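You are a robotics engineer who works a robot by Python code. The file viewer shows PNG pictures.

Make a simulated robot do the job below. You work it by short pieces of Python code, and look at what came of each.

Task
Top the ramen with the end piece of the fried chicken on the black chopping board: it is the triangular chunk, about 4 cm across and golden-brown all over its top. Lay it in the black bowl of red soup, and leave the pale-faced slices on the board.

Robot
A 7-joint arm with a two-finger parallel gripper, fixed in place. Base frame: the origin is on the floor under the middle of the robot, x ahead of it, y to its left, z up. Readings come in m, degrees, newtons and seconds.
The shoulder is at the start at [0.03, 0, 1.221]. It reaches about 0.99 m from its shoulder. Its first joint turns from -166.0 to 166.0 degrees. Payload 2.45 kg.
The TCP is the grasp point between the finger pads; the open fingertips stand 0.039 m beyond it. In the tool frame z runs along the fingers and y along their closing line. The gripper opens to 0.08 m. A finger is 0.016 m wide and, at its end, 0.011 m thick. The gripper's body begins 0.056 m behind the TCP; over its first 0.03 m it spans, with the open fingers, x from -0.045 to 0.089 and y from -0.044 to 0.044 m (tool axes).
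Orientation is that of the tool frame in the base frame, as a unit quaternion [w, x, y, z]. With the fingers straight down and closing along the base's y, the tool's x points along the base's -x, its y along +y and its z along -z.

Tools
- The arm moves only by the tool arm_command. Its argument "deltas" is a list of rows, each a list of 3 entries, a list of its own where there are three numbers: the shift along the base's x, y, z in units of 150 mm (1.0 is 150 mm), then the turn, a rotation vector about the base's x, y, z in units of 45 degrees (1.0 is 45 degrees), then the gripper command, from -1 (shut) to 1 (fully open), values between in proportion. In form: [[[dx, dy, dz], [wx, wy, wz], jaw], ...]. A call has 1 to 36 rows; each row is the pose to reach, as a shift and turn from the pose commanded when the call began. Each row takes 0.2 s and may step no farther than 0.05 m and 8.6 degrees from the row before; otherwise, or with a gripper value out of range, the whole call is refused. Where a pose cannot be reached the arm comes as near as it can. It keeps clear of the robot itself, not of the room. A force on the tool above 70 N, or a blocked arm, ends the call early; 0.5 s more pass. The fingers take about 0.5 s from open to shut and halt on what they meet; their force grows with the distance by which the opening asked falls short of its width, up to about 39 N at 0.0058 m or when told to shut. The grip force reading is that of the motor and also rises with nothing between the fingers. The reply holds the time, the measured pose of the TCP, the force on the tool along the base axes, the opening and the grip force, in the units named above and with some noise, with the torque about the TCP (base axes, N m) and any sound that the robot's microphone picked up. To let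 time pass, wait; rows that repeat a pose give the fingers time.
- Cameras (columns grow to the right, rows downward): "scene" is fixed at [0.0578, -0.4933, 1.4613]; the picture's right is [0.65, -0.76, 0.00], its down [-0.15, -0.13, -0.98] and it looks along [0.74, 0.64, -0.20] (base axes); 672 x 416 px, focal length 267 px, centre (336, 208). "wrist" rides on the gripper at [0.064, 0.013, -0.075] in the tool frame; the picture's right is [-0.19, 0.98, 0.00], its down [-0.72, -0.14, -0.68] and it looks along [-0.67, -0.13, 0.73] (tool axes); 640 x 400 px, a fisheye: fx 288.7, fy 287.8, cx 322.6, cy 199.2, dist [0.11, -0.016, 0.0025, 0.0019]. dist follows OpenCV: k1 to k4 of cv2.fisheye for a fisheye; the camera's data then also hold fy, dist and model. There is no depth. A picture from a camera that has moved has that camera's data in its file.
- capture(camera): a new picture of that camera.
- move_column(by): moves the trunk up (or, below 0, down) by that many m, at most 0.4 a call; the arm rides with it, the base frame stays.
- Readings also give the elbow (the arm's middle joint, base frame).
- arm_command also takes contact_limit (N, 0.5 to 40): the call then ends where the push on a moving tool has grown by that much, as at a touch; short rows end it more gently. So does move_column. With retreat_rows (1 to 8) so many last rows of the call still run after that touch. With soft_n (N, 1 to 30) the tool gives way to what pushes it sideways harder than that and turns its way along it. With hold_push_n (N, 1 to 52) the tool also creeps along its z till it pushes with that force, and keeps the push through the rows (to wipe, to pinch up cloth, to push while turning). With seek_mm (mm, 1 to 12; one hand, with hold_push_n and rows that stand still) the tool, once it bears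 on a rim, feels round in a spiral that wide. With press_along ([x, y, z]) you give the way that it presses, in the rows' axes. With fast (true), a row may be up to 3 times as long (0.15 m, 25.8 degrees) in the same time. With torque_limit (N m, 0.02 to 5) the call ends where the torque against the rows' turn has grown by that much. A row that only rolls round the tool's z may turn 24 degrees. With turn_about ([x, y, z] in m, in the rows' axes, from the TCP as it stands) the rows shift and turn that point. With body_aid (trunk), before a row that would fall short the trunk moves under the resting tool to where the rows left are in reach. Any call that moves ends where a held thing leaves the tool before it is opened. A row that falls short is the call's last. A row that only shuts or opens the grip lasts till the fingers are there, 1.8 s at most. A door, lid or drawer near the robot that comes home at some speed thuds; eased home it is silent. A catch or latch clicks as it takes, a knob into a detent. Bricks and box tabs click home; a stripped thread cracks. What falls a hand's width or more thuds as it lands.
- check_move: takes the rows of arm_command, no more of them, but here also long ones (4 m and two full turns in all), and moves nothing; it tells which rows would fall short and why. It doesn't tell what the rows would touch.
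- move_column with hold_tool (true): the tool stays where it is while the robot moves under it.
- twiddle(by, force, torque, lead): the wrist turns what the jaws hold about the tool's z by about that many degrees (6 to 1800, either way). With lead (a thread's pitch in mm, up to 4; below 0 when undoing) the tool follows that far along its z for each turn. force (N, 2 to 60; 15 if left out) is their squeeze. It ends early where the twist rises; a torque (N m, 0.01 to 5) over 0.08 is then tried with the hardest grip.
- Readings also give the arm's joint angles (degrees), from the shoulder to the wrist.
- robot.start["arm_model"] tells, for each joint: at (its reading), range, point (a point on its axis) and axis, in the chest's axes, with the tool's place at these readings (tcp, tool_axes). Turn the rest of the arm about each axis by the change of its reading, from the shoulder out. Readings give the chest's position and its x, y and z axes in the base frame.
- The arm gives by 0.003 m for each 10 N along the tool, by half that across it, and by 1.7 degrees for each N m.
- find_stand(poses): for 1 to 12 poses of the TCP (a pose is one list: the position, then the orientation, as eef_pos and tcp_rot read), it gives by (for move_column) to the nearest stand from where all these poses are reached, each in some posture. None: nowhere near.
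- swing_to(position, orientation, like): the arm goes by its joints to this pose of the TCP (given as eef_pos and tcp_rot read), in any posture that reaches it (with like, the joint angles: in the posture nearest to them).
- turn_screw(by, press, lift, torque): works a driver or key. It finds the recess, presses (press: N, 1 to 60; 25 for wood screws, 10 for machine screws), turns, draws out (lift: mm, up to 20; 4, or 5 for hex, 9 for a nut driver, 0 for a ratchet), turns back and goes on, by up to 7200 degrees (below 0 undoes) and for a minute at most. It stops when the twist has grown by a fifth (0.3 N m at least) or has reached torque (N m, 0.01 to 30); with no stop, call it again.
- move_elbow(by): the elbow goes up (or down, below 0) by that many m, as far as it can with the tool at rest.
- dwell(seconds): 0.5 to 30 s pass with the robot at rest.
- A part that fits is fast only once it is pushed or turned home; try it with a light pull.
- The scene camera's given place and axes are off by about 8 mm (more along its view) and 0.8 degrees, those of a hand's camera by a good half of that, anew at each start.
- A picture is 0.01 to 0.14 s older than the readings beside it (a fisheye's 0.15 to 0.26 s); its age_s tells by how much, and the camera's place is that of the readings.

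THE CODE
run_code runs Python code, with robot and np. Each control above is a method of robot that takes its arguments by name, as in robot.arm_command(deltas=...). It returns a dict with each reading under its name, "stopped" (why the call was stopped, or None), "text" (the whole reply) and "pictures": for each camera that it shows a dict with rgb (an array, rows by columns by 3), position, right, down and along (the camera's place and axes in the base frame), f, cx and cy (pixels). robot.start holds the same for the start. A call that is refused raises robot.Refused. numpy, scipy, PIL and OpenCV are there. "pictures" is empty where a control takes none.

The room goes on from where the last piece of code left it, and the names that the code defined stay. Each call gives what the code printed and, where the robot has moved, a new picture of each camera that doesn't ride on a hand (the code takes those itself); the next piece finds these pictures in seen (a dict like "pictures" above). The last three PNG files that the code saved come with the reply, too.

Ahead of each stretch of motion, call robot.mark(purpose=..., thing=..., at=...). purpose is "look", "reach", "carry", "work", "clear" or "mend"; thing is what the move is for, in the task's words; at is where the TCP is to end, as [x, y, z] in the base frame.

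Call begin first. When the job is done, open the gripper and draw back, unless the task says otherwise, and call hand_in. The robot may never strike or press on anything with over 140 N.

Request:
begin()

```text
The code runs in /workdir/runs/start0.
time: 0.0
eef_pos: [0.4526, -0.2329, 1.2175]
tcp_rot: [0.0, -0.001, 1.0, 0.0]
wrist_force: [1.1, 0.1, 0.2]
ft_torque: [-0.02, 0.01, 0.0]
width: 0.0798
finger_force: 0.0
joint angles: [39.5, 16.5, 12.5, 108.2, -4.3, 55.7, -25.1]
elbow: [0.1521, -0.0881, 1.5994]
trunk travel left (down, up): [-0.25, 0.29]
chest position: [0.0004, 0.0003, 1.2213]
chest axes: [[1.0, 0.0, -0.0003], [0.0, 1.0, 0.0], [0.0003, 0.0, 1.0]]
at 0 s; pictures: scene
```

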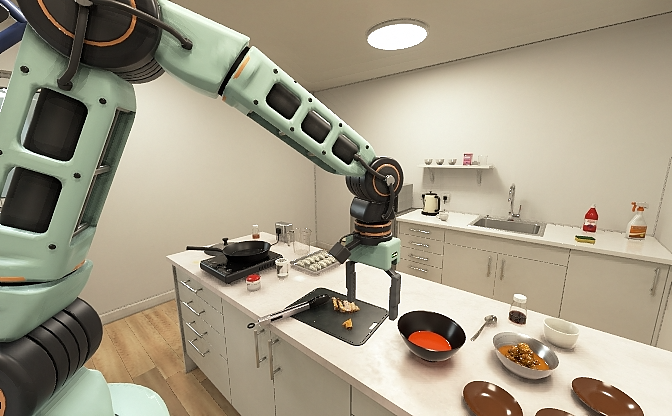

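```python
from PIL import Image
import cv2
print(robot.start.keys())
for k,v in robot.start.items():
    if k not in('pictures',): print(k, v)
s=robot.capture(camera="scene"); w=robot.capture(camera="wrist")
print(s.keys())
S=s['pictures']['scene']; W=w['pictures']['wrist']
for P in (S,W):
    print({k:v for k,v in P.items() if k!='rgb'})
Image.fromarray(S['rgb']).crop((230,250,490,390)).resize((1300,700),Image.LANCZOS).save('s.png')
Image.fromarray(W['rgb']).resize((1280,800),Image.LANCZOS).save('w.png')
```

```text
dict_keys(['stopped', 'text', 'time', 'eef_pos', 'tcp_rot', 'wrist_force', 'ft_torque', 'width', 'finger_force', 'joint angles', 'elbow', 'trunk travel left (down, up)', 'chest position', 'chest axes', 'pictures', 'arm_model'])
stopped None
text time: 0.0
eef_pos: [0.4526, -0.2329, 1.2175]
tcp_rot: [0.0, -0.001, 1.0, 0.0]
wrist_force: [1.1, 0.1, 0.2]
ft_torque: [-0.02, 0.01, 0.0]
width: 0.0798
finger_force: 0.0
joint angles: [39.5, 16.5, 12.5, 108.2, -4.3, 55.7, -25.1]
elbow: [0.1521, -0.0881, 1.5994]
trunk travel left (down, up): [-0.25, 0.29]
chest position: [0.0004, 0.0003, 1.2213]
chest axes: [[1.0, 0.0, -0.0003], [0.0, 1.0, 0.0], [0.0003, 0.0, 1.0]]
time 0.0
eef_pos [0.4526, -0.2329, 1.2175]
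tcp_rot [0.0, -0.001, 1.0, 0.0]
wrist_force [1.1, 0.1, 0.2]
ft_torque [-0.02, 0.01, 0.0]
width 0.0798
finger_force 0.0
joint angles [39.5, 16.5, 12.5, 108.2, -4.3, 55.7, -25.1]
elbow [0.1521, -0.0881, 1.5994]
trunk travel left (down, up) [-0.25, 0.29]
chest position [0.0004, 0.0003, 1.2213]
chest axes [[1.0, 0.0, -0.0003], [0.0, 1.0, 0.0], [0.0003, 0.0, 1.0]]
arm_model {'at': [39.52, 16.51, 12.52, 108.21, -4.27, 55.73, -25.09], 'range': [[-164.0, 164.0], [-84.0, 118.0], [-147.0, 147.0], [2.0, 147.0], [-164.0, 164.0], [-115.0, 115.0], [-172.0, 172.0]], 'point': [[0.0297, 0.0, -0.1728], [0.0297, 0.0001, 0.0003], [0.0563, -0.0219, 0.117], [0.1524, -0.0902, 0.3782], [0.261, -0.1443, 0.3434], [0.4516, -0.2335, 0.2001], [0.4516, -0.2335, 0.1301]], 'axis': [[0.0003, 0.0, -1.0], [0.6363, 0.7714, 0.0001], [0.2189, -0.1807, 0.9589], [0.4609, 0.8853, 0.0617], [0.7486, -0.3505, -0.5629], [0.4241, 0.9056, 0.0001], [0.0003, -0.0001, -1.0]], 'slides': [False, False, False, False, False, False, False], 'tcp': [0.4516, -0.2335, -0.0036], 'tool_axes': [[-1.0, 0.0001, -0.0003], [0.0001, 1.0, -0.0001], [0.0003, -0.0001, -1.0]]}
dict_keys(['stopped', 'text', 'taken', 'pictures'])
{'position': array([ 0.0578, -0.4933,  1.4613]), 'right': array([ 0.6546, -0.7559,  0.    ]), 'down': array([-0.1491, -0.1291, -0.9803]), 'along': array([ 0.7411,  0.6418, -0.1973]), 'f': 266.7, 'cx': 336.0, 'cy': 208.0, 'age_s': 0.141}
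{'position': array([ 0.388 , -0.2209,  1.2924]), 'right': array([ 1.927e-01,  9.812e-01, -1.000e-04]), 'down': array([ 0.7173, -0.1408,  0.6824]), 'along': array([ 0.6697, -0.1317, -0.7309]), 'f': 288.7, 'cx': 322.6, 'cy': 199.2, 'fy': 287.8, 'dist': array([ 0.11  , -0.016 ,  0.0025,  0.0019]), 'model': 'fisheye', 'age_s': 0.209}
at 0 s; pictures: s.png, w.png
```

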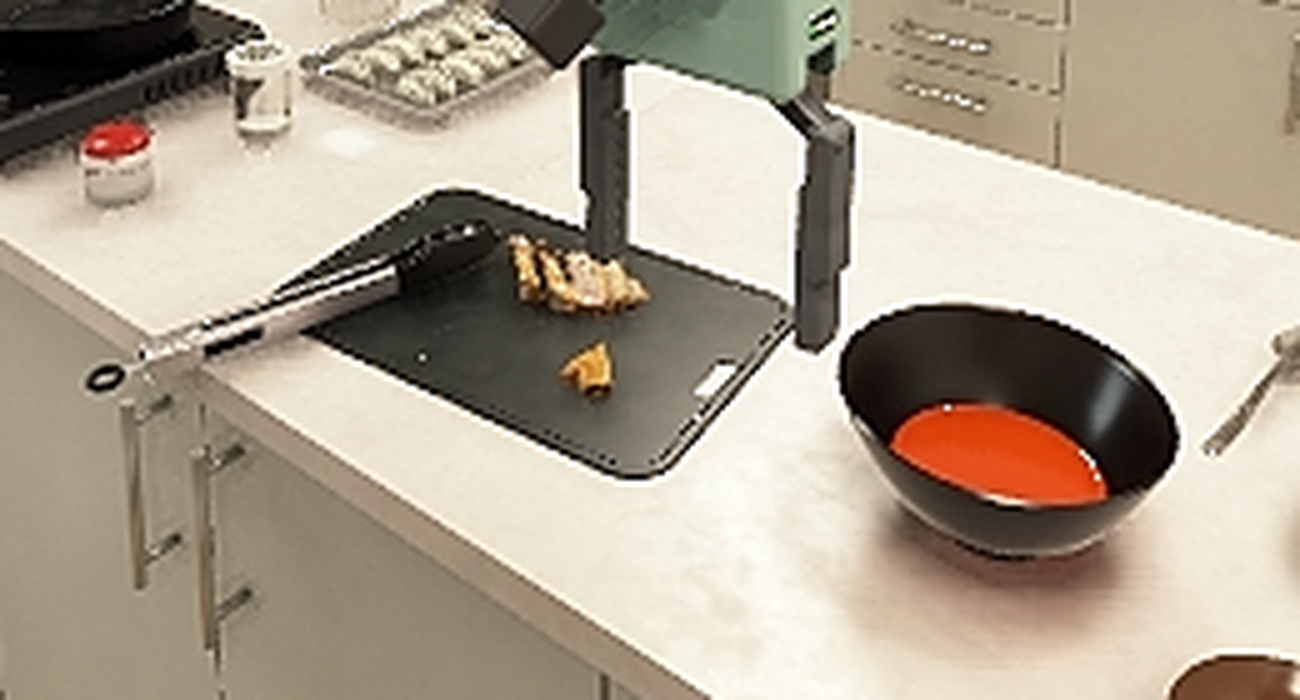

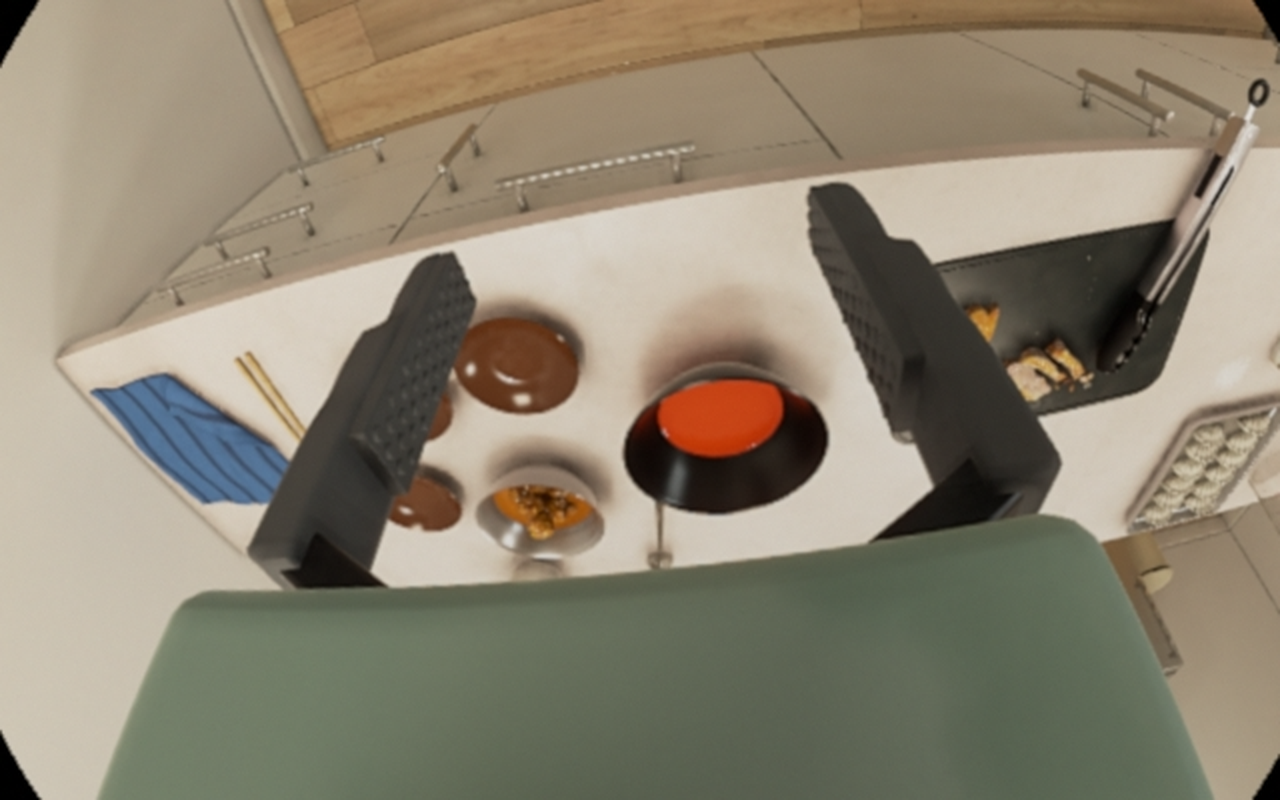

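```python
def ray(P,u,v):
    if P.get('model')=='fisheye':
        K=np.array([[P['f'],0,P['cx']],[0,P['fy'],P['cy']],[0,0,1.]])
        x=(u-P['cx'])/P['f']; y=(v-P['cy'])/P['fy']; td=np.hypot(x,y); k=P['dist']; t=td
        for _ in range(30):
            f=t*(1+k[0]*t**2+k[1]*t**4+k[2]*t**6+k[3]*t**8)-td
            t-=f/(1+3*k[0]*t**2+5*k[1]*t**4+7*k[2]*t**6+9*k[3]*t**8)
        d=np.array([np.sin(t)*x/max(td,1e-9),np.sin(t)*y/max(td,1e-9),np.cos(t)])
    else:
        d=np.array([(u-P['cx'])/P['f'],(v-P['cy'])/P['f'],1.])
    r=d[0]*np.array(P['right'])+d[1]*np.array(P['down'])+d[2]*np.array(P['along'])
    return np.array(P['position']), r/np.linalg.norm(r)
def proj(P,X):
    d=np.array(X)-P['position']; c=np.array([d@P['right'],d@P['down'],d@P['along']])
    if P.get('model')=='fisheye':
        r=np.hypot(c[0],c[1]); t=np.arctan2(r,c[2]); k=P['dist']
        td=t*(1+k[0]*t**2+k[1]*t**4+k[2]*t**6+k[3]*t**8)
        return np.array([P['cx']+P['f']*td*c[0]/r,P['cy']+P['fy']*td*c[1]/r])
    return np.array([P['cx']+P['f']*c[0]/c[2],P['cy']+P['f']*c[1]/c[2]])
def tri(*obs):
    A=np.zeros((3,3));b=np.zeros(3);rs=[]
    for P,u,v in obs:
        o,d=ray(P,u,v);M=np.eye(3)-np.outer(d,d);A+=M;b+=M@o;rs.append((o,M))
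    X=np.linalg.solve(A,b)
    return X.round(4),[round(float(np.linalg.norm(M@(X-o))),4) for o,M in rs]
def onz(P,u,v,z):
    o,d=ray(P,u,v);return (o+d*(z-o[2])/d[2]).round(4)
sc=lambda x,y:(230+x/5-0.5,250+y/5-0.5)
wc=lambda x,y:(x/2-0.5,y/2-0.5)
print('ring',tri((S,*sc(104,378)),(W,*wc(1258,92))))
print('crumb',tri((S,*sc(422,357)),(W,*wc(1089,258))))
print('soup',tri((S,*sc(1000,458)),(W,*wc(720,415))))
print('piece',tri((S,*sc(590,370)),(W,*wc(982,322))))
print('spoon',tri((S,490.5,319),(W,*wc(660,558))))
print('plate',tri((S,492,400),(W,*wc(517,364))))
print('slice',tri((S,*sc(585,275)),(W,*wc(1028,382))))
Image.fromarray(W['rgb']).crop((440,90,620,230)).resize((1080,840),Image.LANCZOS).save('w.png')
Image.fromarray(S['rgb']).crop((310,280,390,345)).resize((1120,910),Image.BICUBIC).save('s.png')
```

```text
ring (array([0.5325, 0.3526, 0.8215]), [0.0012, 0.0012])
crumb (array([0.7112, 0.186 , 0.82  ]), [0.001, 0.001])
soup (array([ 0.807 , -0.2287,  0.8812]), [0.0054, 0.0054])
piece (array([0.7577, 0.0551, 0.8443]), [0.0008, 0.0008])
spoon (array([ 1.1113, -0.3428,  0.8528]), [0.0052, 0.0052])
plate (array([ 0.7219, -0.4195,  0.8611]), [0.0085, 0.0085])
slice (array([0.8422, 0.1257, 0.8556]), [0.0024, 0.0024])
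at 0 s; pictures: w.png, s.png
```

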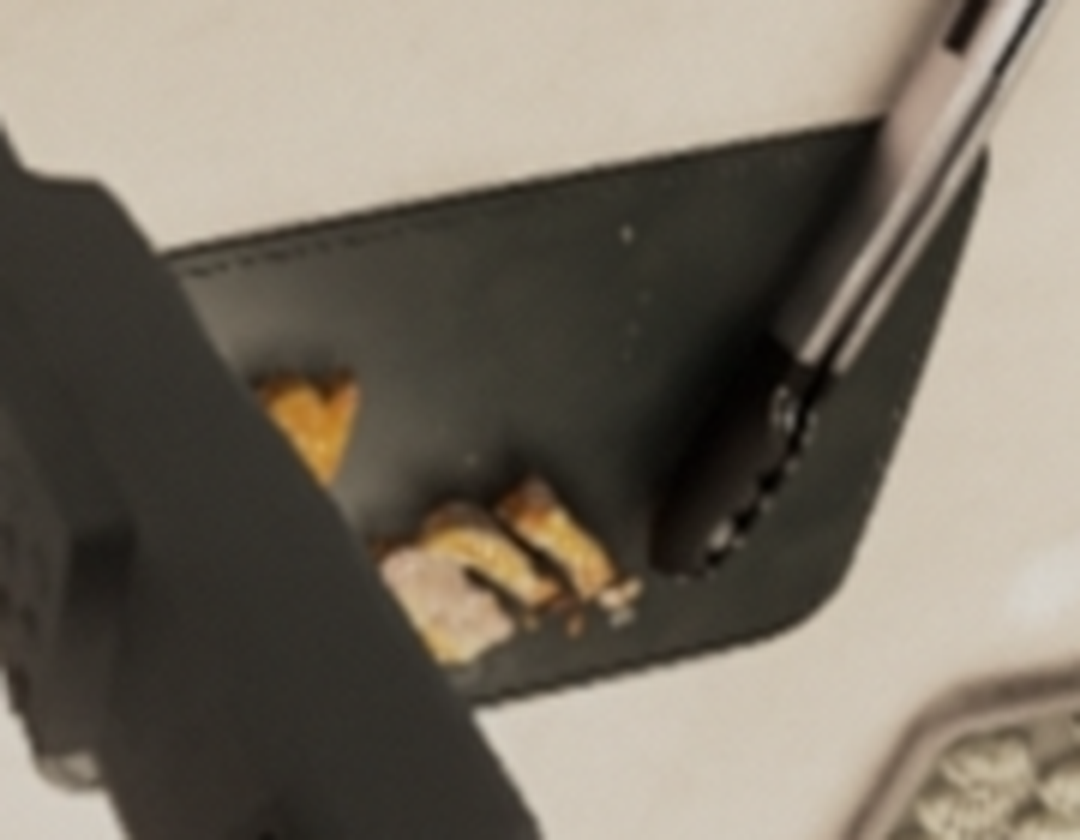

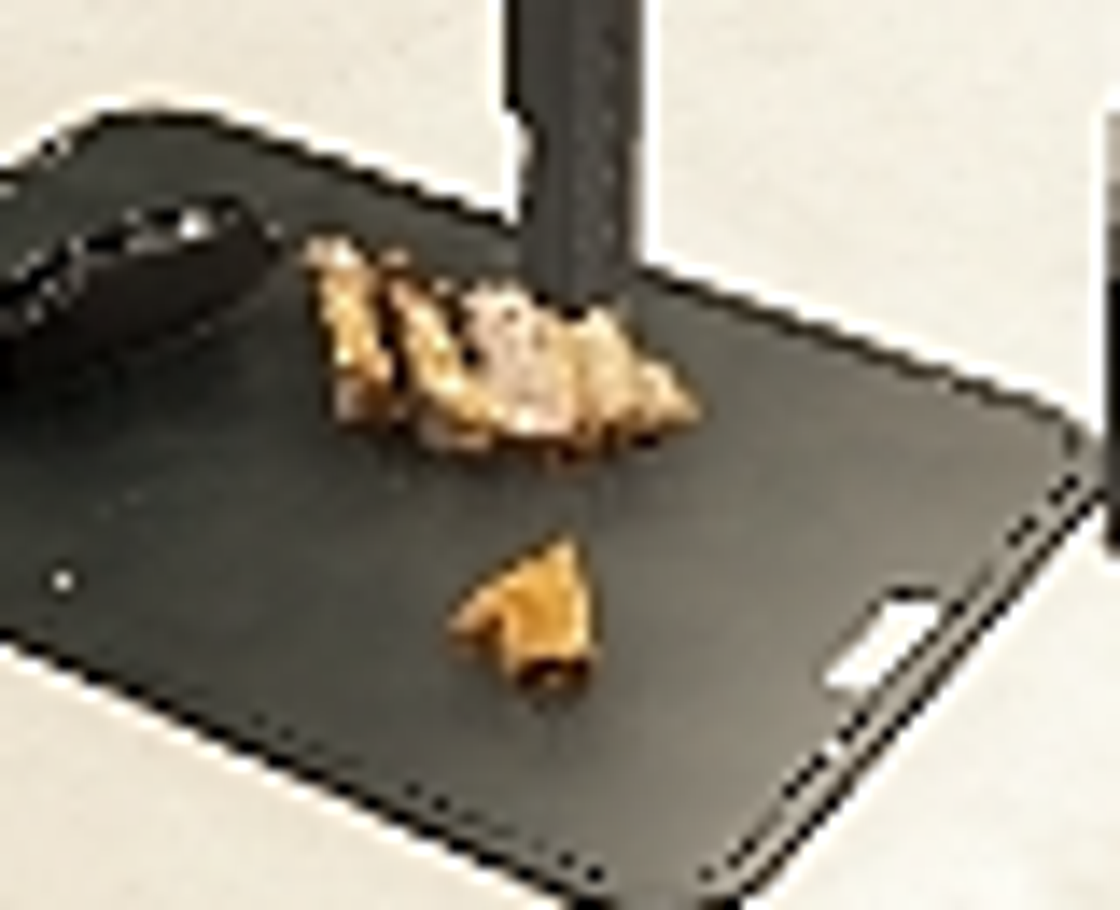

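```python
def ortho(P,x0,x1,y0,y1,z,res=0.0005):
    xs=np.arange(x1,x0,-res); ys=np.arange(y1,y0,-res)
    X,Y=np.meshgrid(xs,ys,indexing='ij')
    D=np.stack([X,Y,np.full_like(X,z)],-1)-P['position']
    c0,c1,c2=D@P['right'],D@P['down'],D@P['along']
    if P.get('model')=='fisheye':
        r=np.hypot(c0,c1);t=np.arctan2(r,c2);k=P['dist'];td=t*(1+k[0]*t**2+k[1]*t**4+k[2]*t**6+k[3]*t**8)
        u=P['cx']+P['f']*td*c0/r;v=P['cy']+P['fy']*td*c1/r
    else:
        u=P['cx']+P['f']*c0/c2;v=P['cy']+P['f']*c1/c2
    return cv2.remap(P['rgb'],u.astype('f4'),v.astype('f4'),cv2.INTER_CUBIC)
a=ortho(S,0.66,0.94,-0.06,0.22,0.84); b=ortho(W,0.66,0.94,-0.06,0.22,0.84)
Image.fromarray(np.hstack([a,b])).save('o.png')
Image.fromarray(S['rgb']).crop((385,300,480,375)).resize((950,750),Image.BICUBIC).save('s.png')
Image.fromarray(W['rgb']).crop((300,165,425,270)).resize((1000,840),Image.BICUBIC).save('w.png')
print(robot.find_stand(poses=[[0.757,0.055,0.86,0,0,1,0],[0.757,0.055,0.98,0,0,1,0]]))
print(robot.find_stand(poses=[[0.807,-0.229,0.92,0,0,1,0]]))
```

```text
{'stopped': None, 'text': 'by: -0.1', 'by': -0.1, 'pictures': {}}
{'stopped': None, 'text': 'by: None', 'by': None, 'pictures': {}}
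at 0 s; pictures: scene, o.png, s.png, w.png
```

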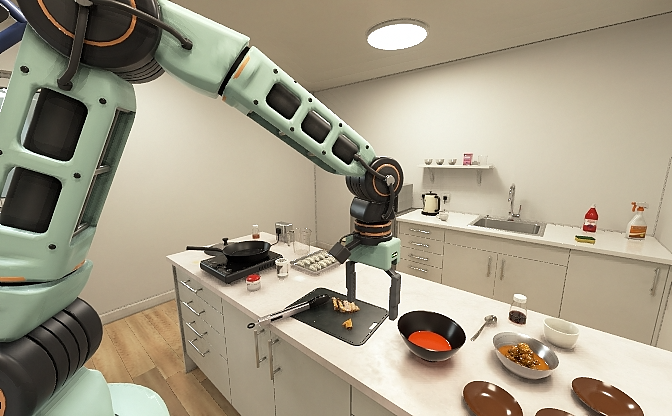

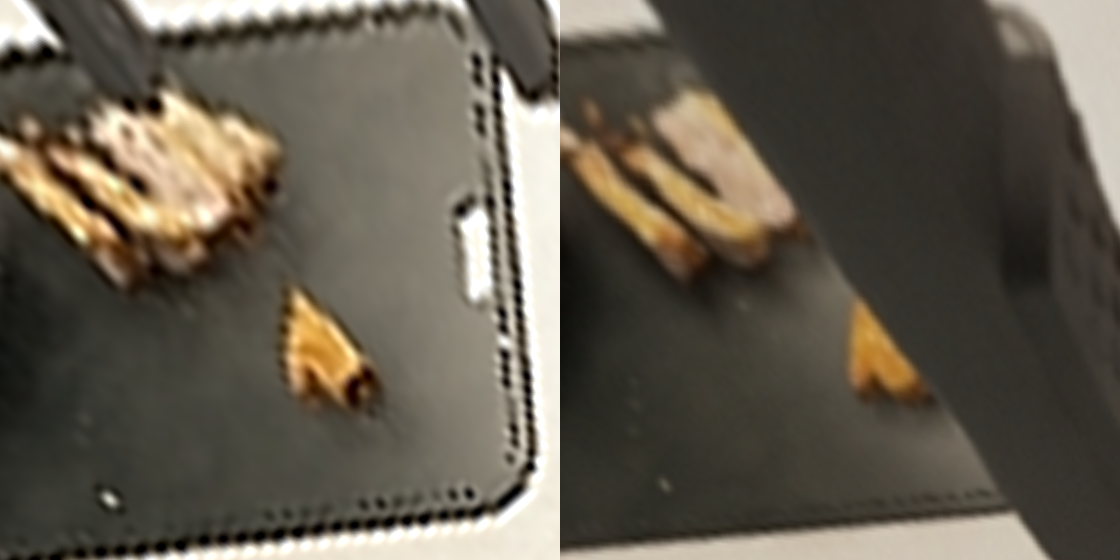

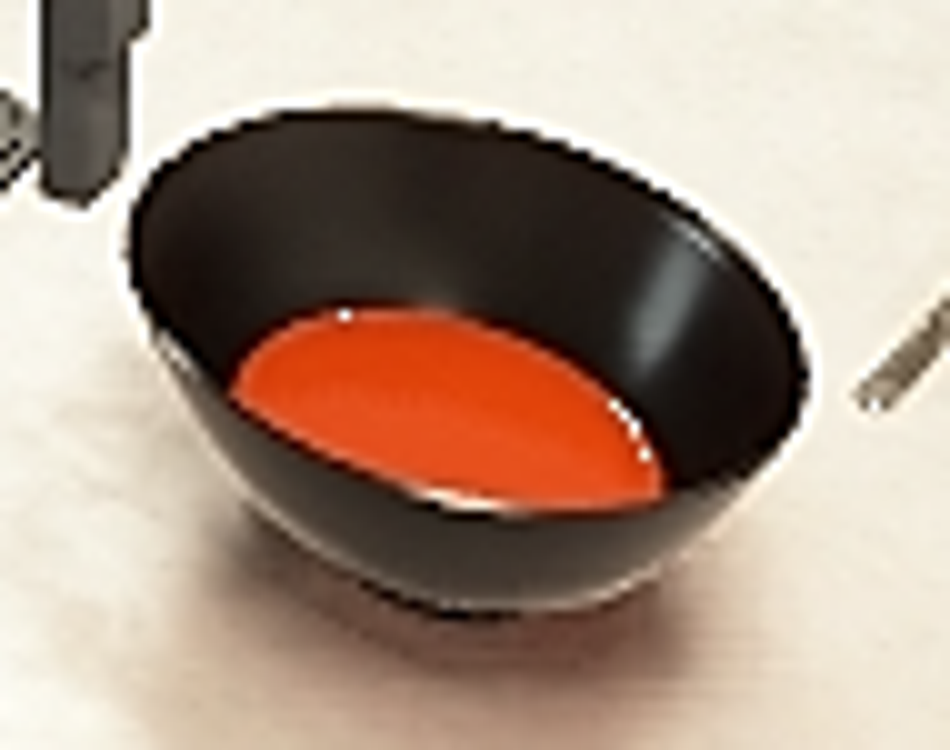

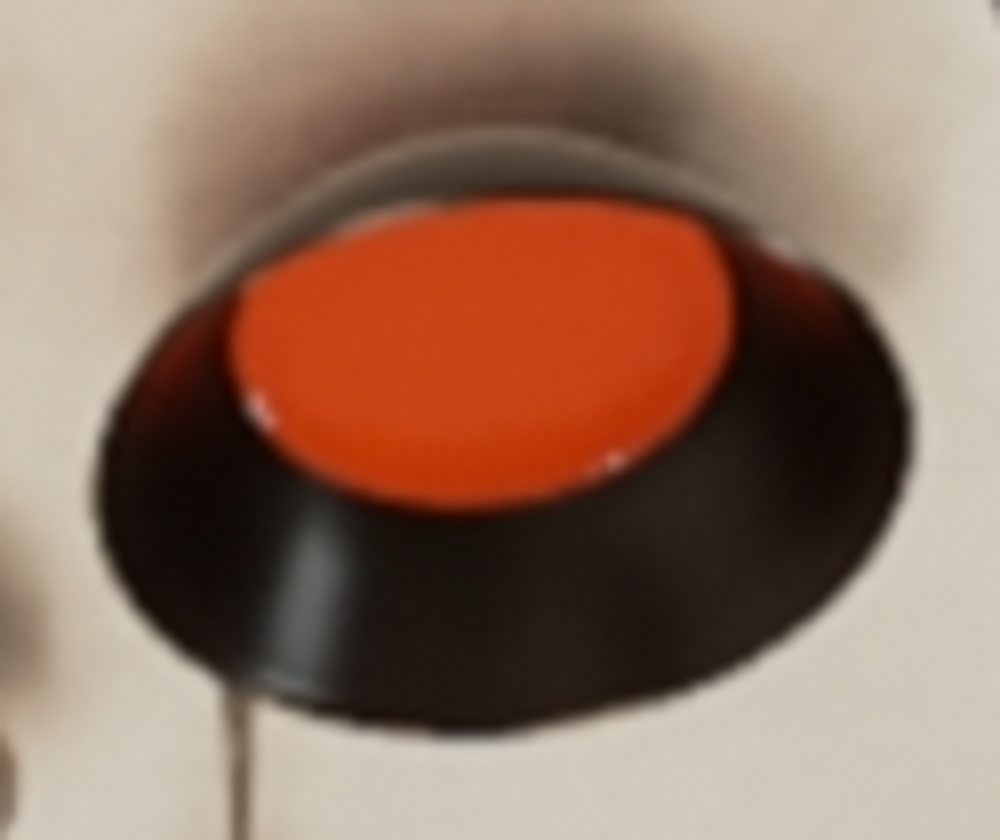

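```python
from scipy.optimize import least_squares
from scipy.spatial.transform import Rotation as Rot
def fitc(obs,x0):
    def res(p):
        r=[]
        for P,pts in obs:
            for u,v in pts:
                o,d=ray(P,u,v);X=o+d*(p[2]-o[2])/d[2];r.append(np.hypot(X[0]-p[0],X[1]-p[1])-p[3])
        return r
    f=least_squares(res,x0);return f.x.round(4),np.std(f.fun).round(4)
s2=lambda L:[(385+x/10-.5,300+y/10-.5) for x,y in L]
w2=lambda L:[(300+x/8-.5,165+y/8-.5) for x,y in L]
rimS=s2([(128,250),(160,170),(250,115),(360,105),(500,122),(620,165),(730,235),(795,320),(810,385),(770,460),(660,505),(550,515),(440,500),(300,440),(200,370)])
rimW=w2([(95,490),(130,385),(240,280),(400,208),(540,190),(690,208),(830,275),(900,370),(915,440),(870,560),(720,680),(480,738),(280,705),(140,610)])
print('rim',fitc([(S,rimS),(W,rimW)],[0.8,-0.23,0.92,0.1]))
soS=s2([(232,390),(270,340),(345,312),(430,310),(520,338),(600,390),(650,450),(663,490)])
soW=w2([(232,340),(255,410),(330,485),(450,512),(560,490),(660,435),(720,360),(735,290),(715,235)])
print('soup',fitc([(S,soS),(W,soW)],[0.8,-0.23,0.88,0.06]))
R0=Rot.from_quat([0,1,0,0])
def quat(R):
    q=R.as_quat();return [q[3],q[0],q[1],q[2]]
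def ori(yaw,tilt,az=0):
    # tilt: fingers lean outward along azimuth az
    ax=np.array([np.sin(np.radians(az)),-np.cos(np.radians(az)),0])
    return Rot.from_rotvec(ax*np.radians(tilt))*Rot.from_euler('z',yaw,degrees=True)*R0
print(ori(0,20).apply([0,0,1]))
for tilt in (0,5,10,15,20,25,30):
    a=robot.find_stand(poses=[[0.765,0.055,0.865]+quat(ori(0,tilt)),[0.765,0.055,0.98]+quat(ori(0,tilt))])['by']
    b=robot.find_stand(poses=[[0.81,-0.229,0.91]+quat(ori(0,tilt,-15)),[0.79,-0.229,1.02]+quat(ori(0,tilt,-15))])['by']
    print(tilt,a,b)
```

```text
rim (array([ 0.8135, -0.2264,  0.9263,  0.0994]), np.float64(0.0026))
soup (array([ 0.8126, -0.2268,  0.8717,  0.0649]), np.float64(0.0021))
[ 0.34202014  0.         -0.93969262]
0 -0.1 None
5 -0.1 None
10 -0.1 None
15 -0.1 None
20 -0.1 -0.1
25 -0.1 0.0
30 -0.1 0.0
at 0 s; pictures: scene
```

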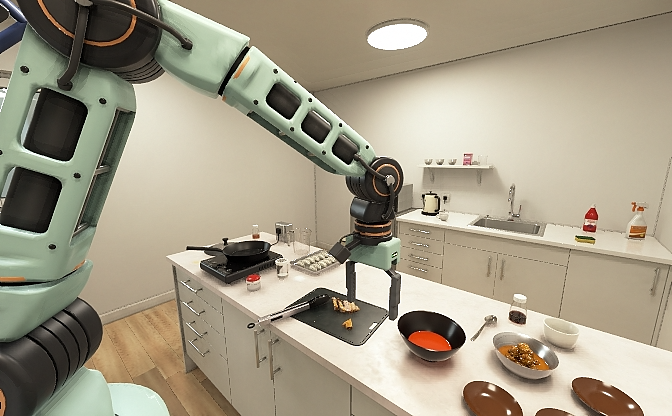

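```python
cmd_p=np.array([0.4526,-0.2329,1.2175]); cmd_R=R0
def row(p,R,jaw,p0=None,Rr=None):
    p0=cmd_p if p0 is None else p0; Rr=cmd_R if Rr is None else Rr
    return [((np.array(p)-p0)/0.15).tolist(),((R*Rr.inv()).as_rotvec()/np.radians(45)).tolist(),float(jaw)]
for t1,t2 in ((0,15),(8,18),(10,20),(15,25)):
    rows=[row([0.72,0.05,1.0],ori(0,t1),0.6),row([0.76,0.055,0.875],ori(0,t1),0.6),row([0.76,0.03,1.01],ori(0,t1),0),row([0.78,-0.22,1.01],ori(-16,t2,-16),0),row([0.797,-0.222,0.92],ori(-16,t2,-16),0)]
    print(t1,t2,robot.check_move(deltas=rows)['text'])
```

```text
0 15 every row is in reach
8 18 every row is in reach
10 20 every row is in reach
15 25 every row is in reach
at 0 s; pictures: scene
```

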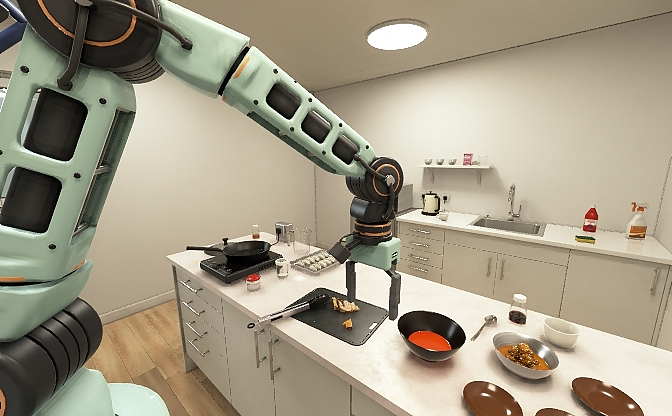

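```python
from scipy.spatial.transform import Slerp
cmd_j=1.0
def jaw_of(w): return w/0.04-1
def show(r):
    print(r['text'])
def go(p,R,jaw=None,n=None,via=None,step=0.034,**kw):
    global cmd_p,cmd_R,cmd_j
    p=np.array(p,float); jaw=cmd_j if jaw is None else jaw
    ctrl=[cmd_p]+[np.array(v,float) for v in (via or [])]+[p]
    def bez(t):
        c=list(ctrl)
        while len(c)>1: c=[a*(1-t)+b*t for a,b in zip(c,c[1:])]
        return c[0]
    ts=np.linspace(0,1,400); pts=np.array([bez(t) for t in ts]); s=np.r_[0,np.cumsum(np.linalg.norm(np.diff(pts,axis=0),axis=1))]
    ang=np.degrees((R*cmd_R.inv()).magnitude())
    n=n or int(max(2,np.ceil(s[-1]/step),np.ceil(ang/5.5)))
    sl=Slerp([0,1],Rot.concatenate([cmd_R,R])); rows=[]
    for i in range(1,n+1):
        u=i/n; e=0.3*u+0.7*(3*u*u-2*u**3); e=min(e,1.0)
        t=np.interp(e*s[-1],s,ts) if s[-1]>1e-6 else e
        rows.append(row(bez(t),sl(e),cmd_j+(jaw-cmd_j)*e))
    r=robot.arm_command(deltas=rows,**kw)
    cmd_p,cmd_R,cmd_j=p,R,jaw
    show(r); return r
hov=[0.742,0.055,0.975]
robot.mark(purpose="reach",thing="end piece of the fried chicken",at=hov)
r=go(hov,ori(0,5),jaw_of(0.066),via=[[0.68,0.0,1.12]])
W1=robot.capture(camera="wrist")['pictures']['wrist']; r1=r
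Image.fromarray(W1['rgb']).resize((1280,800),Image.LANCZOS).save('w.png')
```

```text
time: 4.0
eef_pos: [0.7408, 0.054, 0.9753]
tcp_rot: [0.043, 0.001, 0.999, 0.001]
wrist_force: [-0.4, 0.3, -0.1]
ft_torque: [0.02, 0.03, 0.02]
width: 0.066
finger_force: 0.2
joint angles: [0.9, 62.2, 10.1, 66.2, -12.4, 47.5, 11.6]
elbow: [0.4047, 0.0013, 1.3753]
joints allow a turn about the tool's z of: [190.0, -210.0]
trunk travel left (down, up): [-0.25, 0.29]
chest position: [0.0005, 0.0004, 1.2213]
chest axes: [[1.0, 0.0, -0.0004], [0.0, 1.0, -0.0001], [0.0004, 0.0001, 1.0]]
at 4 s; pictures: scene, w.png
```

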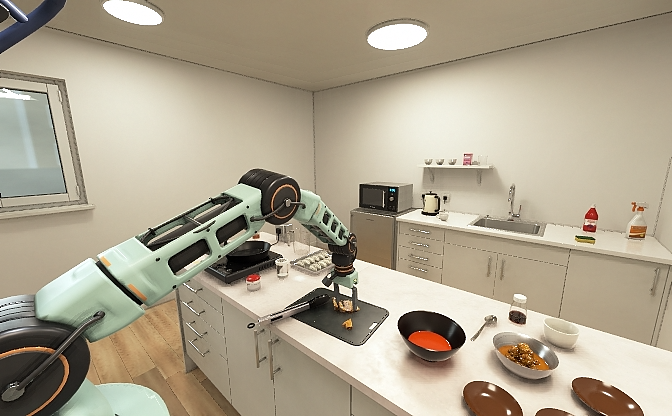

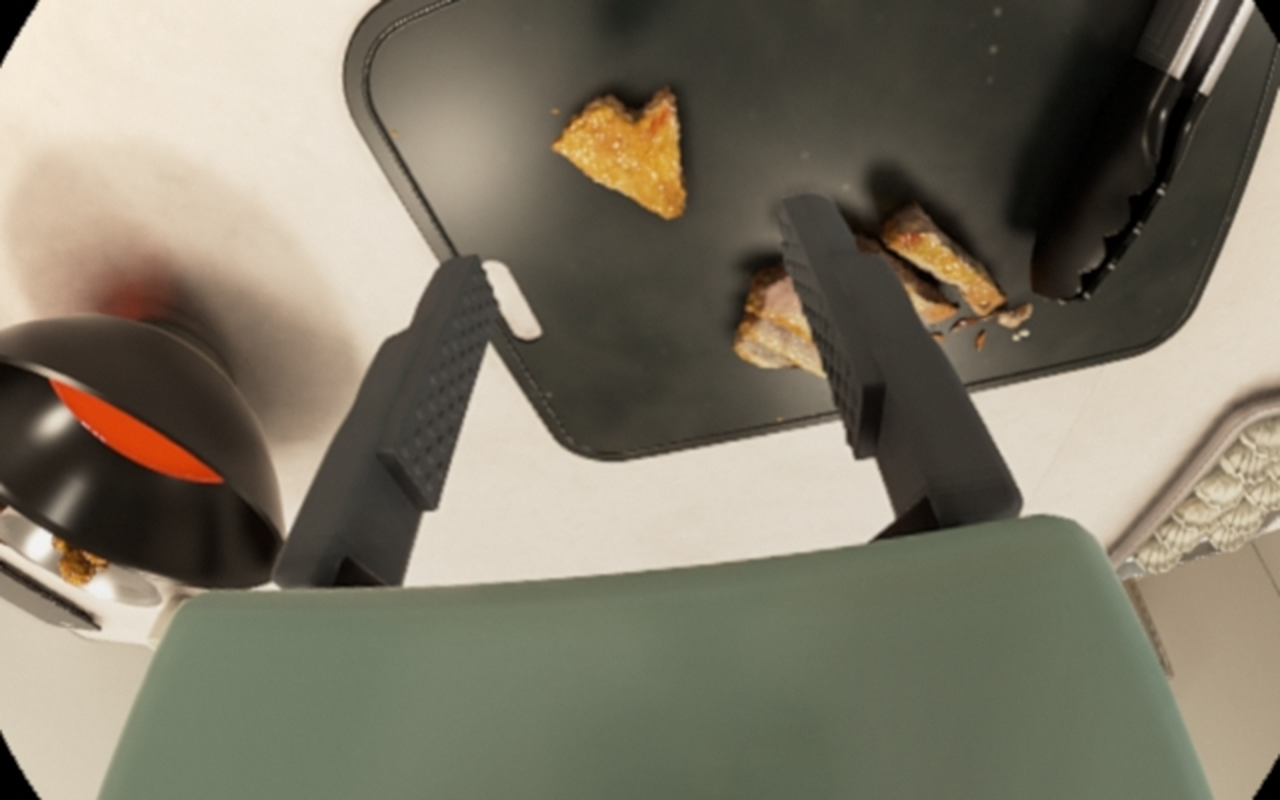

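```python
def avg(cam,n=5):
    Ps=[robot.capture(camera=cam)['pictures'][cam] for _ in range(n)]
    P=dict(Ps[0]); P['rgb']=np.mean([p['rgb'] for p in Ps],0).astype('u1')
    for k in('position','right','down','along'): P[k]=np.mean([p[k] for p in Ps],0)
    return P
W1=avg('wrist'); S1=avg('scene')
print(W1['position'])
Image.fromarray(W1['rgb']).crop((260,30,360,120)).resize((1000,900),Image.BICUBIC).save('w.png')
ims=[ortho(P,0.68,0.95,-0.07,0.25,0.835,0.0006) for P in (S1,W,W1)]
Image.fromarray(np.hstack(ims)).save('o.png')
# features
w0=lambda x,y:(440+x/6-.5,90+y/6-.5)
s0=lambda x,y:(310+x/14-.5,280+y/14-.5)
print('crumb',tri((W,*w0(627,234)),(W1,*wc(997,12))),tri((S,*s0(63,580)),(W1,*wc(997,12))))
print('crumb2',tri((W,*w0(470,459)),(W1,*wc(846,187))))
print('crumb3',tri((W,*w0(576,626)),(W1,*wc(981,340))))
print('crumb4',tri((W,*w0(621,617)),(W1,*wc(1020,336))))
print('slot',tri((S,*s0(885,643)),(W1,*wc(512,300))))
print('apex',tri((W,*w0(330,487)),(W1,*wc(675,217))),tri((S,*s0(568,540)),(W1,*wc(675,217))))
print('lv',tri((W,*w0(355,378)),(W1,*wc(668,90))),tri((S,*s0(452,622)),(W1,*wc(668,90))))
print('rv',tri((S,*s0(592,655)),(W1,*wc(555,147))))
```

```text
[0.6696 0.0655 1.045 ]
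crumb (array([0.7354, 0.2142, 0.7853]), [0.0005, 0.0005]) (array([0.7312, 0.2061, 0.8006]), [0.0012, 0.0012])
crumb2 (array([0.7841, 0.1254, 0.8434]), [0.0001, 0.0001])
crumb3 (array([0.8814, 0.2022, 0.8423]), [0.0, 0.0])
crumb4 (array([0.8869, 0.2289, 0.8373]), [0.0007, 0.0007])
slot (array([ 0.8119, -0.0198,  0.8421]), [0.0003, 0.0003])
apex (array([0.7744, 0.0588, 0.8607]), [0.0014, 0.0014]) (array([0.7776, 0.0586, 0.8557]), [0.0011, 0.0011])
lv (array([0.7324, 0.0635, 0.854 ]), [0.0005, 0.0005]) (array([0.7329, 0.0636, 0.8516]), [0.0002, 0.0002])
rv (array([0.742 , 0.0234, 0.8562]), [0.0007, 0.0007])
at 4 s; pictures: w.png, o.png
```

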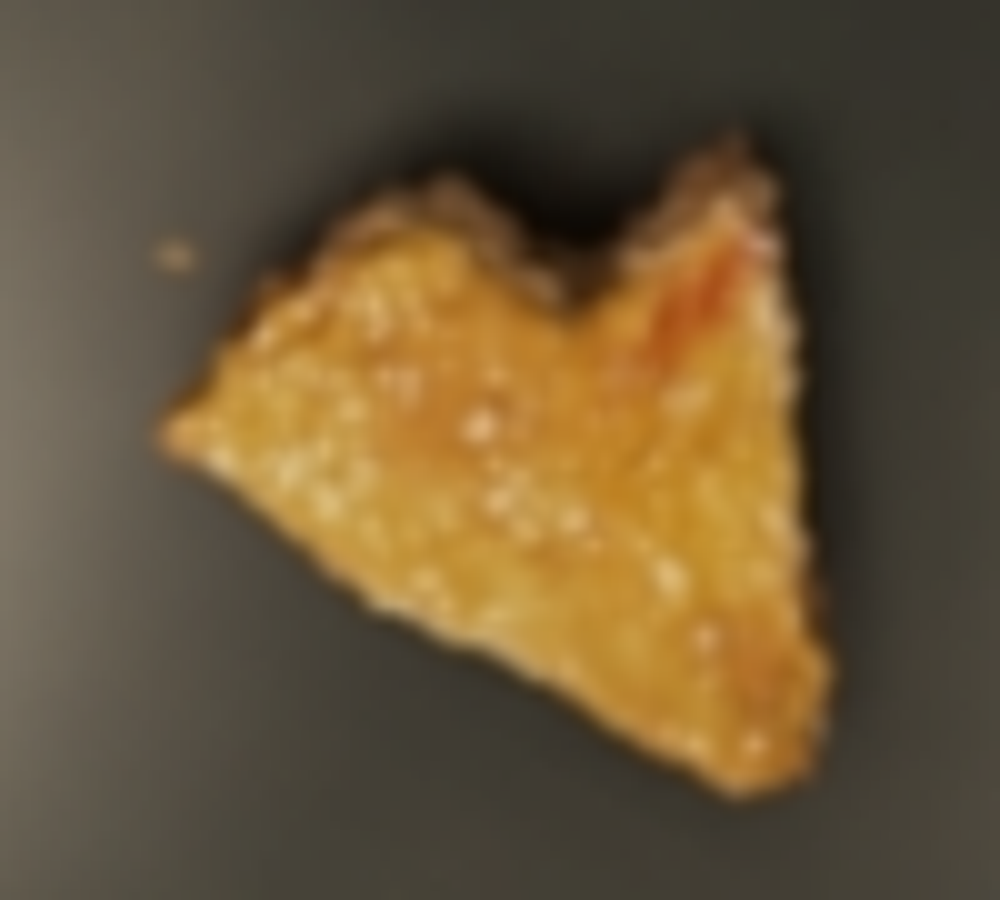

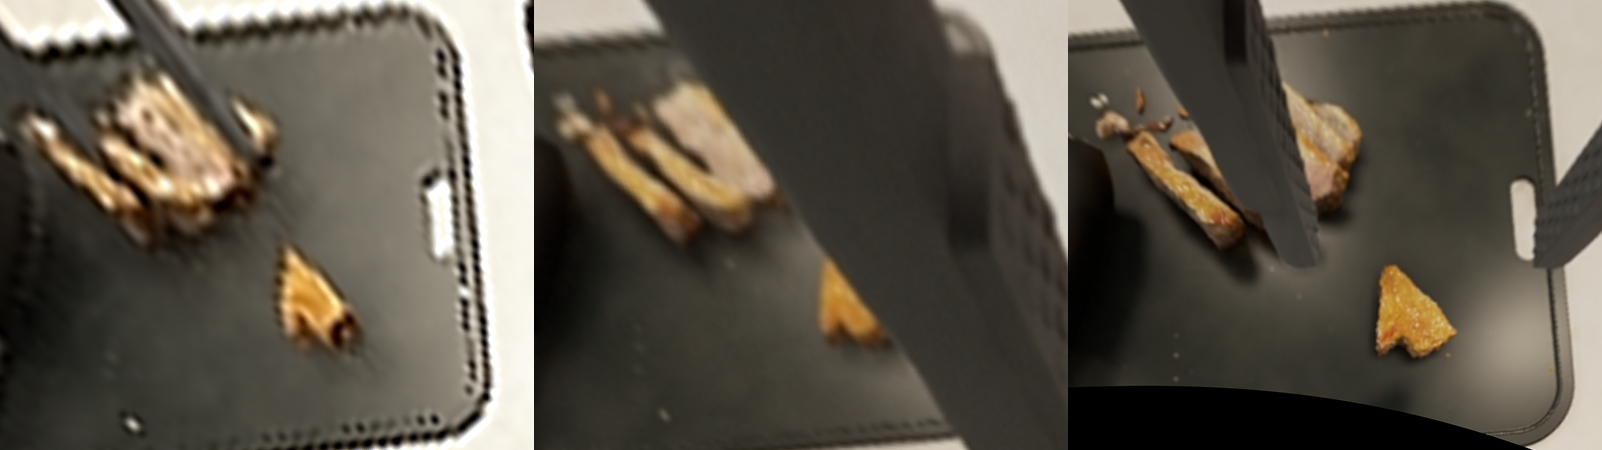

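```python
def gridimg(P,x0,x1,y0,y1,z,res=0.0001):
    im=ortho(P,x0,x1,y0,y1,z,res).copy()
    for x in np.arange(np.ceil(x0*100)/100,x1,0.01):
        v=int((x1-x)/res);cv2.line(im,(0,v),(im.shape[1],v),(0,200,255),1);cv2.putText(im,'%.2f'%x,(2,v-2),0,0.5,(255,255,255),1)
    for y in np.arange(np.ceil(y0*100)/100,y1,0.01):
        u=int((y1-y)/res);cv2.line(im,(u,0),(u,im.shape[0]),(0,200,255),1);cv2.putText(im,'%.2f'%y,(u+2,14),0,0.5,(255,255,255),1)
    return im
Image.fromarray(gridimg(W1,0.71,0.80,0.0,0.09,0.856)).save('o.png')
def toolcam(P,r):
    q=r['tcp_rot'];R=Rot.from_quat([q[1],q[2],q[3],q[0]]).inv()
    T=dict(P);T['position']=R.apply(P['position']-np.array(r['eef_pos']))
    for k in('right','down','along'):T[k]=R.apply(P[k])
    return T
T0=toolcam(W,robot.start);T1=toolcam(W1,r1)
out=[]
for T,wd in((T0,0.0798),(T1,0.066)):
    im=cv2.resize(T['rgb'],None,fx=4,fy=4,interpolation=cv2.INTER_CUBIC)
    for sy in(-1,1):
        for z in(0,0.039,0.045):
            for x in(-0.008,0.008):
                u,v=proj(T,[x,sy*wd/2,z]);cv2.circle(im,(int((u+.5)*4),int((v+.5)*4)),3,(255,0,0) if z!=0.045 else (0,255,0),-1)
    out.append(im[330:980,720:1920])
Image.fromarray(np.vstack(out)).save('f.png')
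```

```text
at 4 s; pictures: o.png, f.png
```

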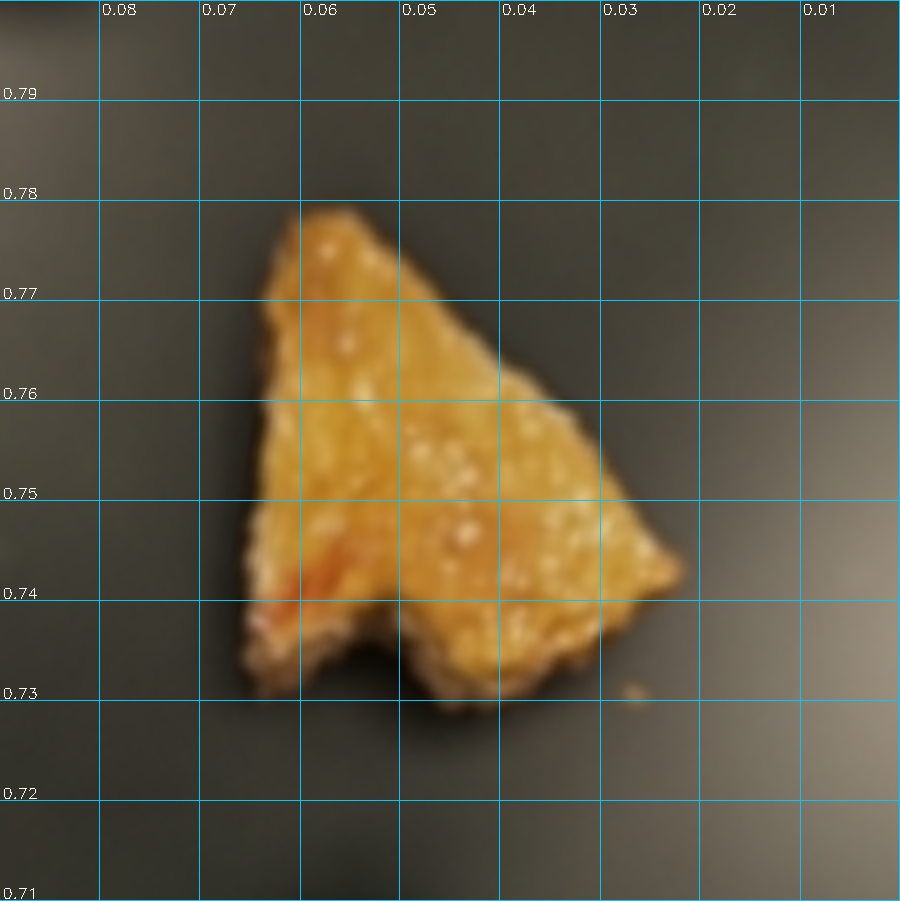

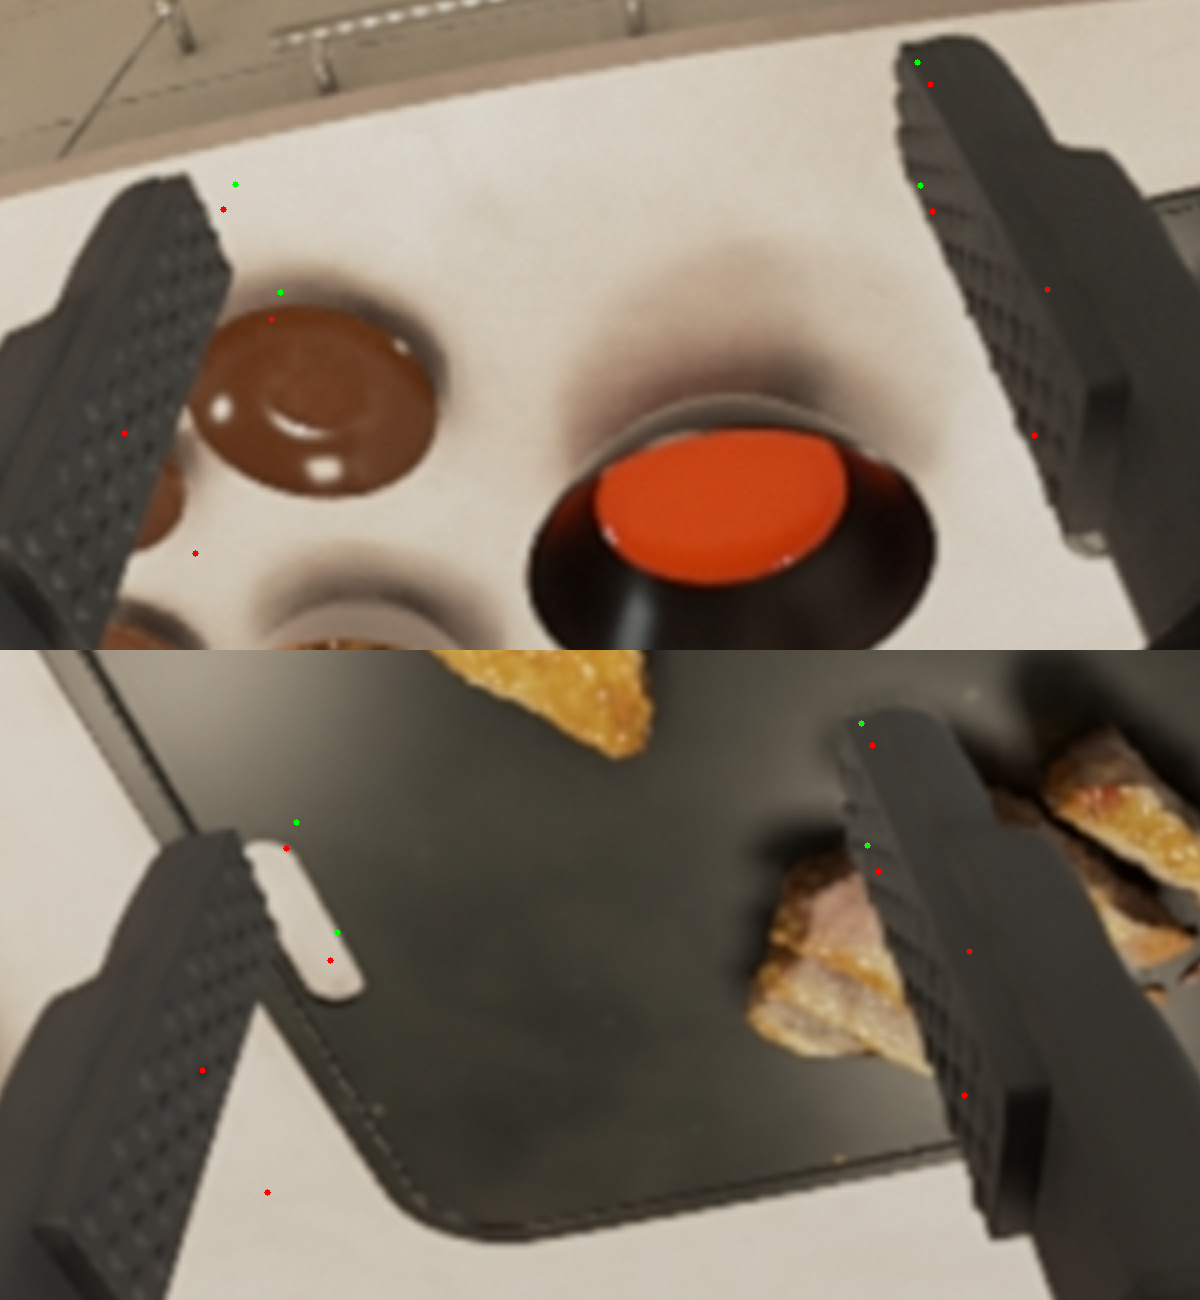

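```python
print(T0['position'],T1['position'])
def crop(P,box,k):
    a=P['rgb'][box[1]:box[3],box[0]:box[2]].astype(float)
    a=np.clip((a/255)**0.6*255*1.2,0,255).astype('u1')
    return cv2.resize(a,None,fx=k,fy=k,interpolation=cv2.INTER_CUBIC)
Image.fromarray(np.hstack([crop(W,(120,80,270,300),5),crop(W,(380,80,540,300),5)])).save('f0.png')
Image.fromarray(np.hstack([crop(W1,(120,80,270,300),5),crop(W1,(380,80,540,300),5)])).save('f1.png')
Image.fromarray(np.hstack([crop(S,(325,225,415,325),8),crop(S1,(320,255,370,320),800/65)])).save('f2.png')
```

```text
[ 0.06457587  0.01212918 -0.0749    ] [ 0.06497154  0.01150908 -0.07553821]
at 4 s; pictures: f0.png, f1.png, f2.png
```

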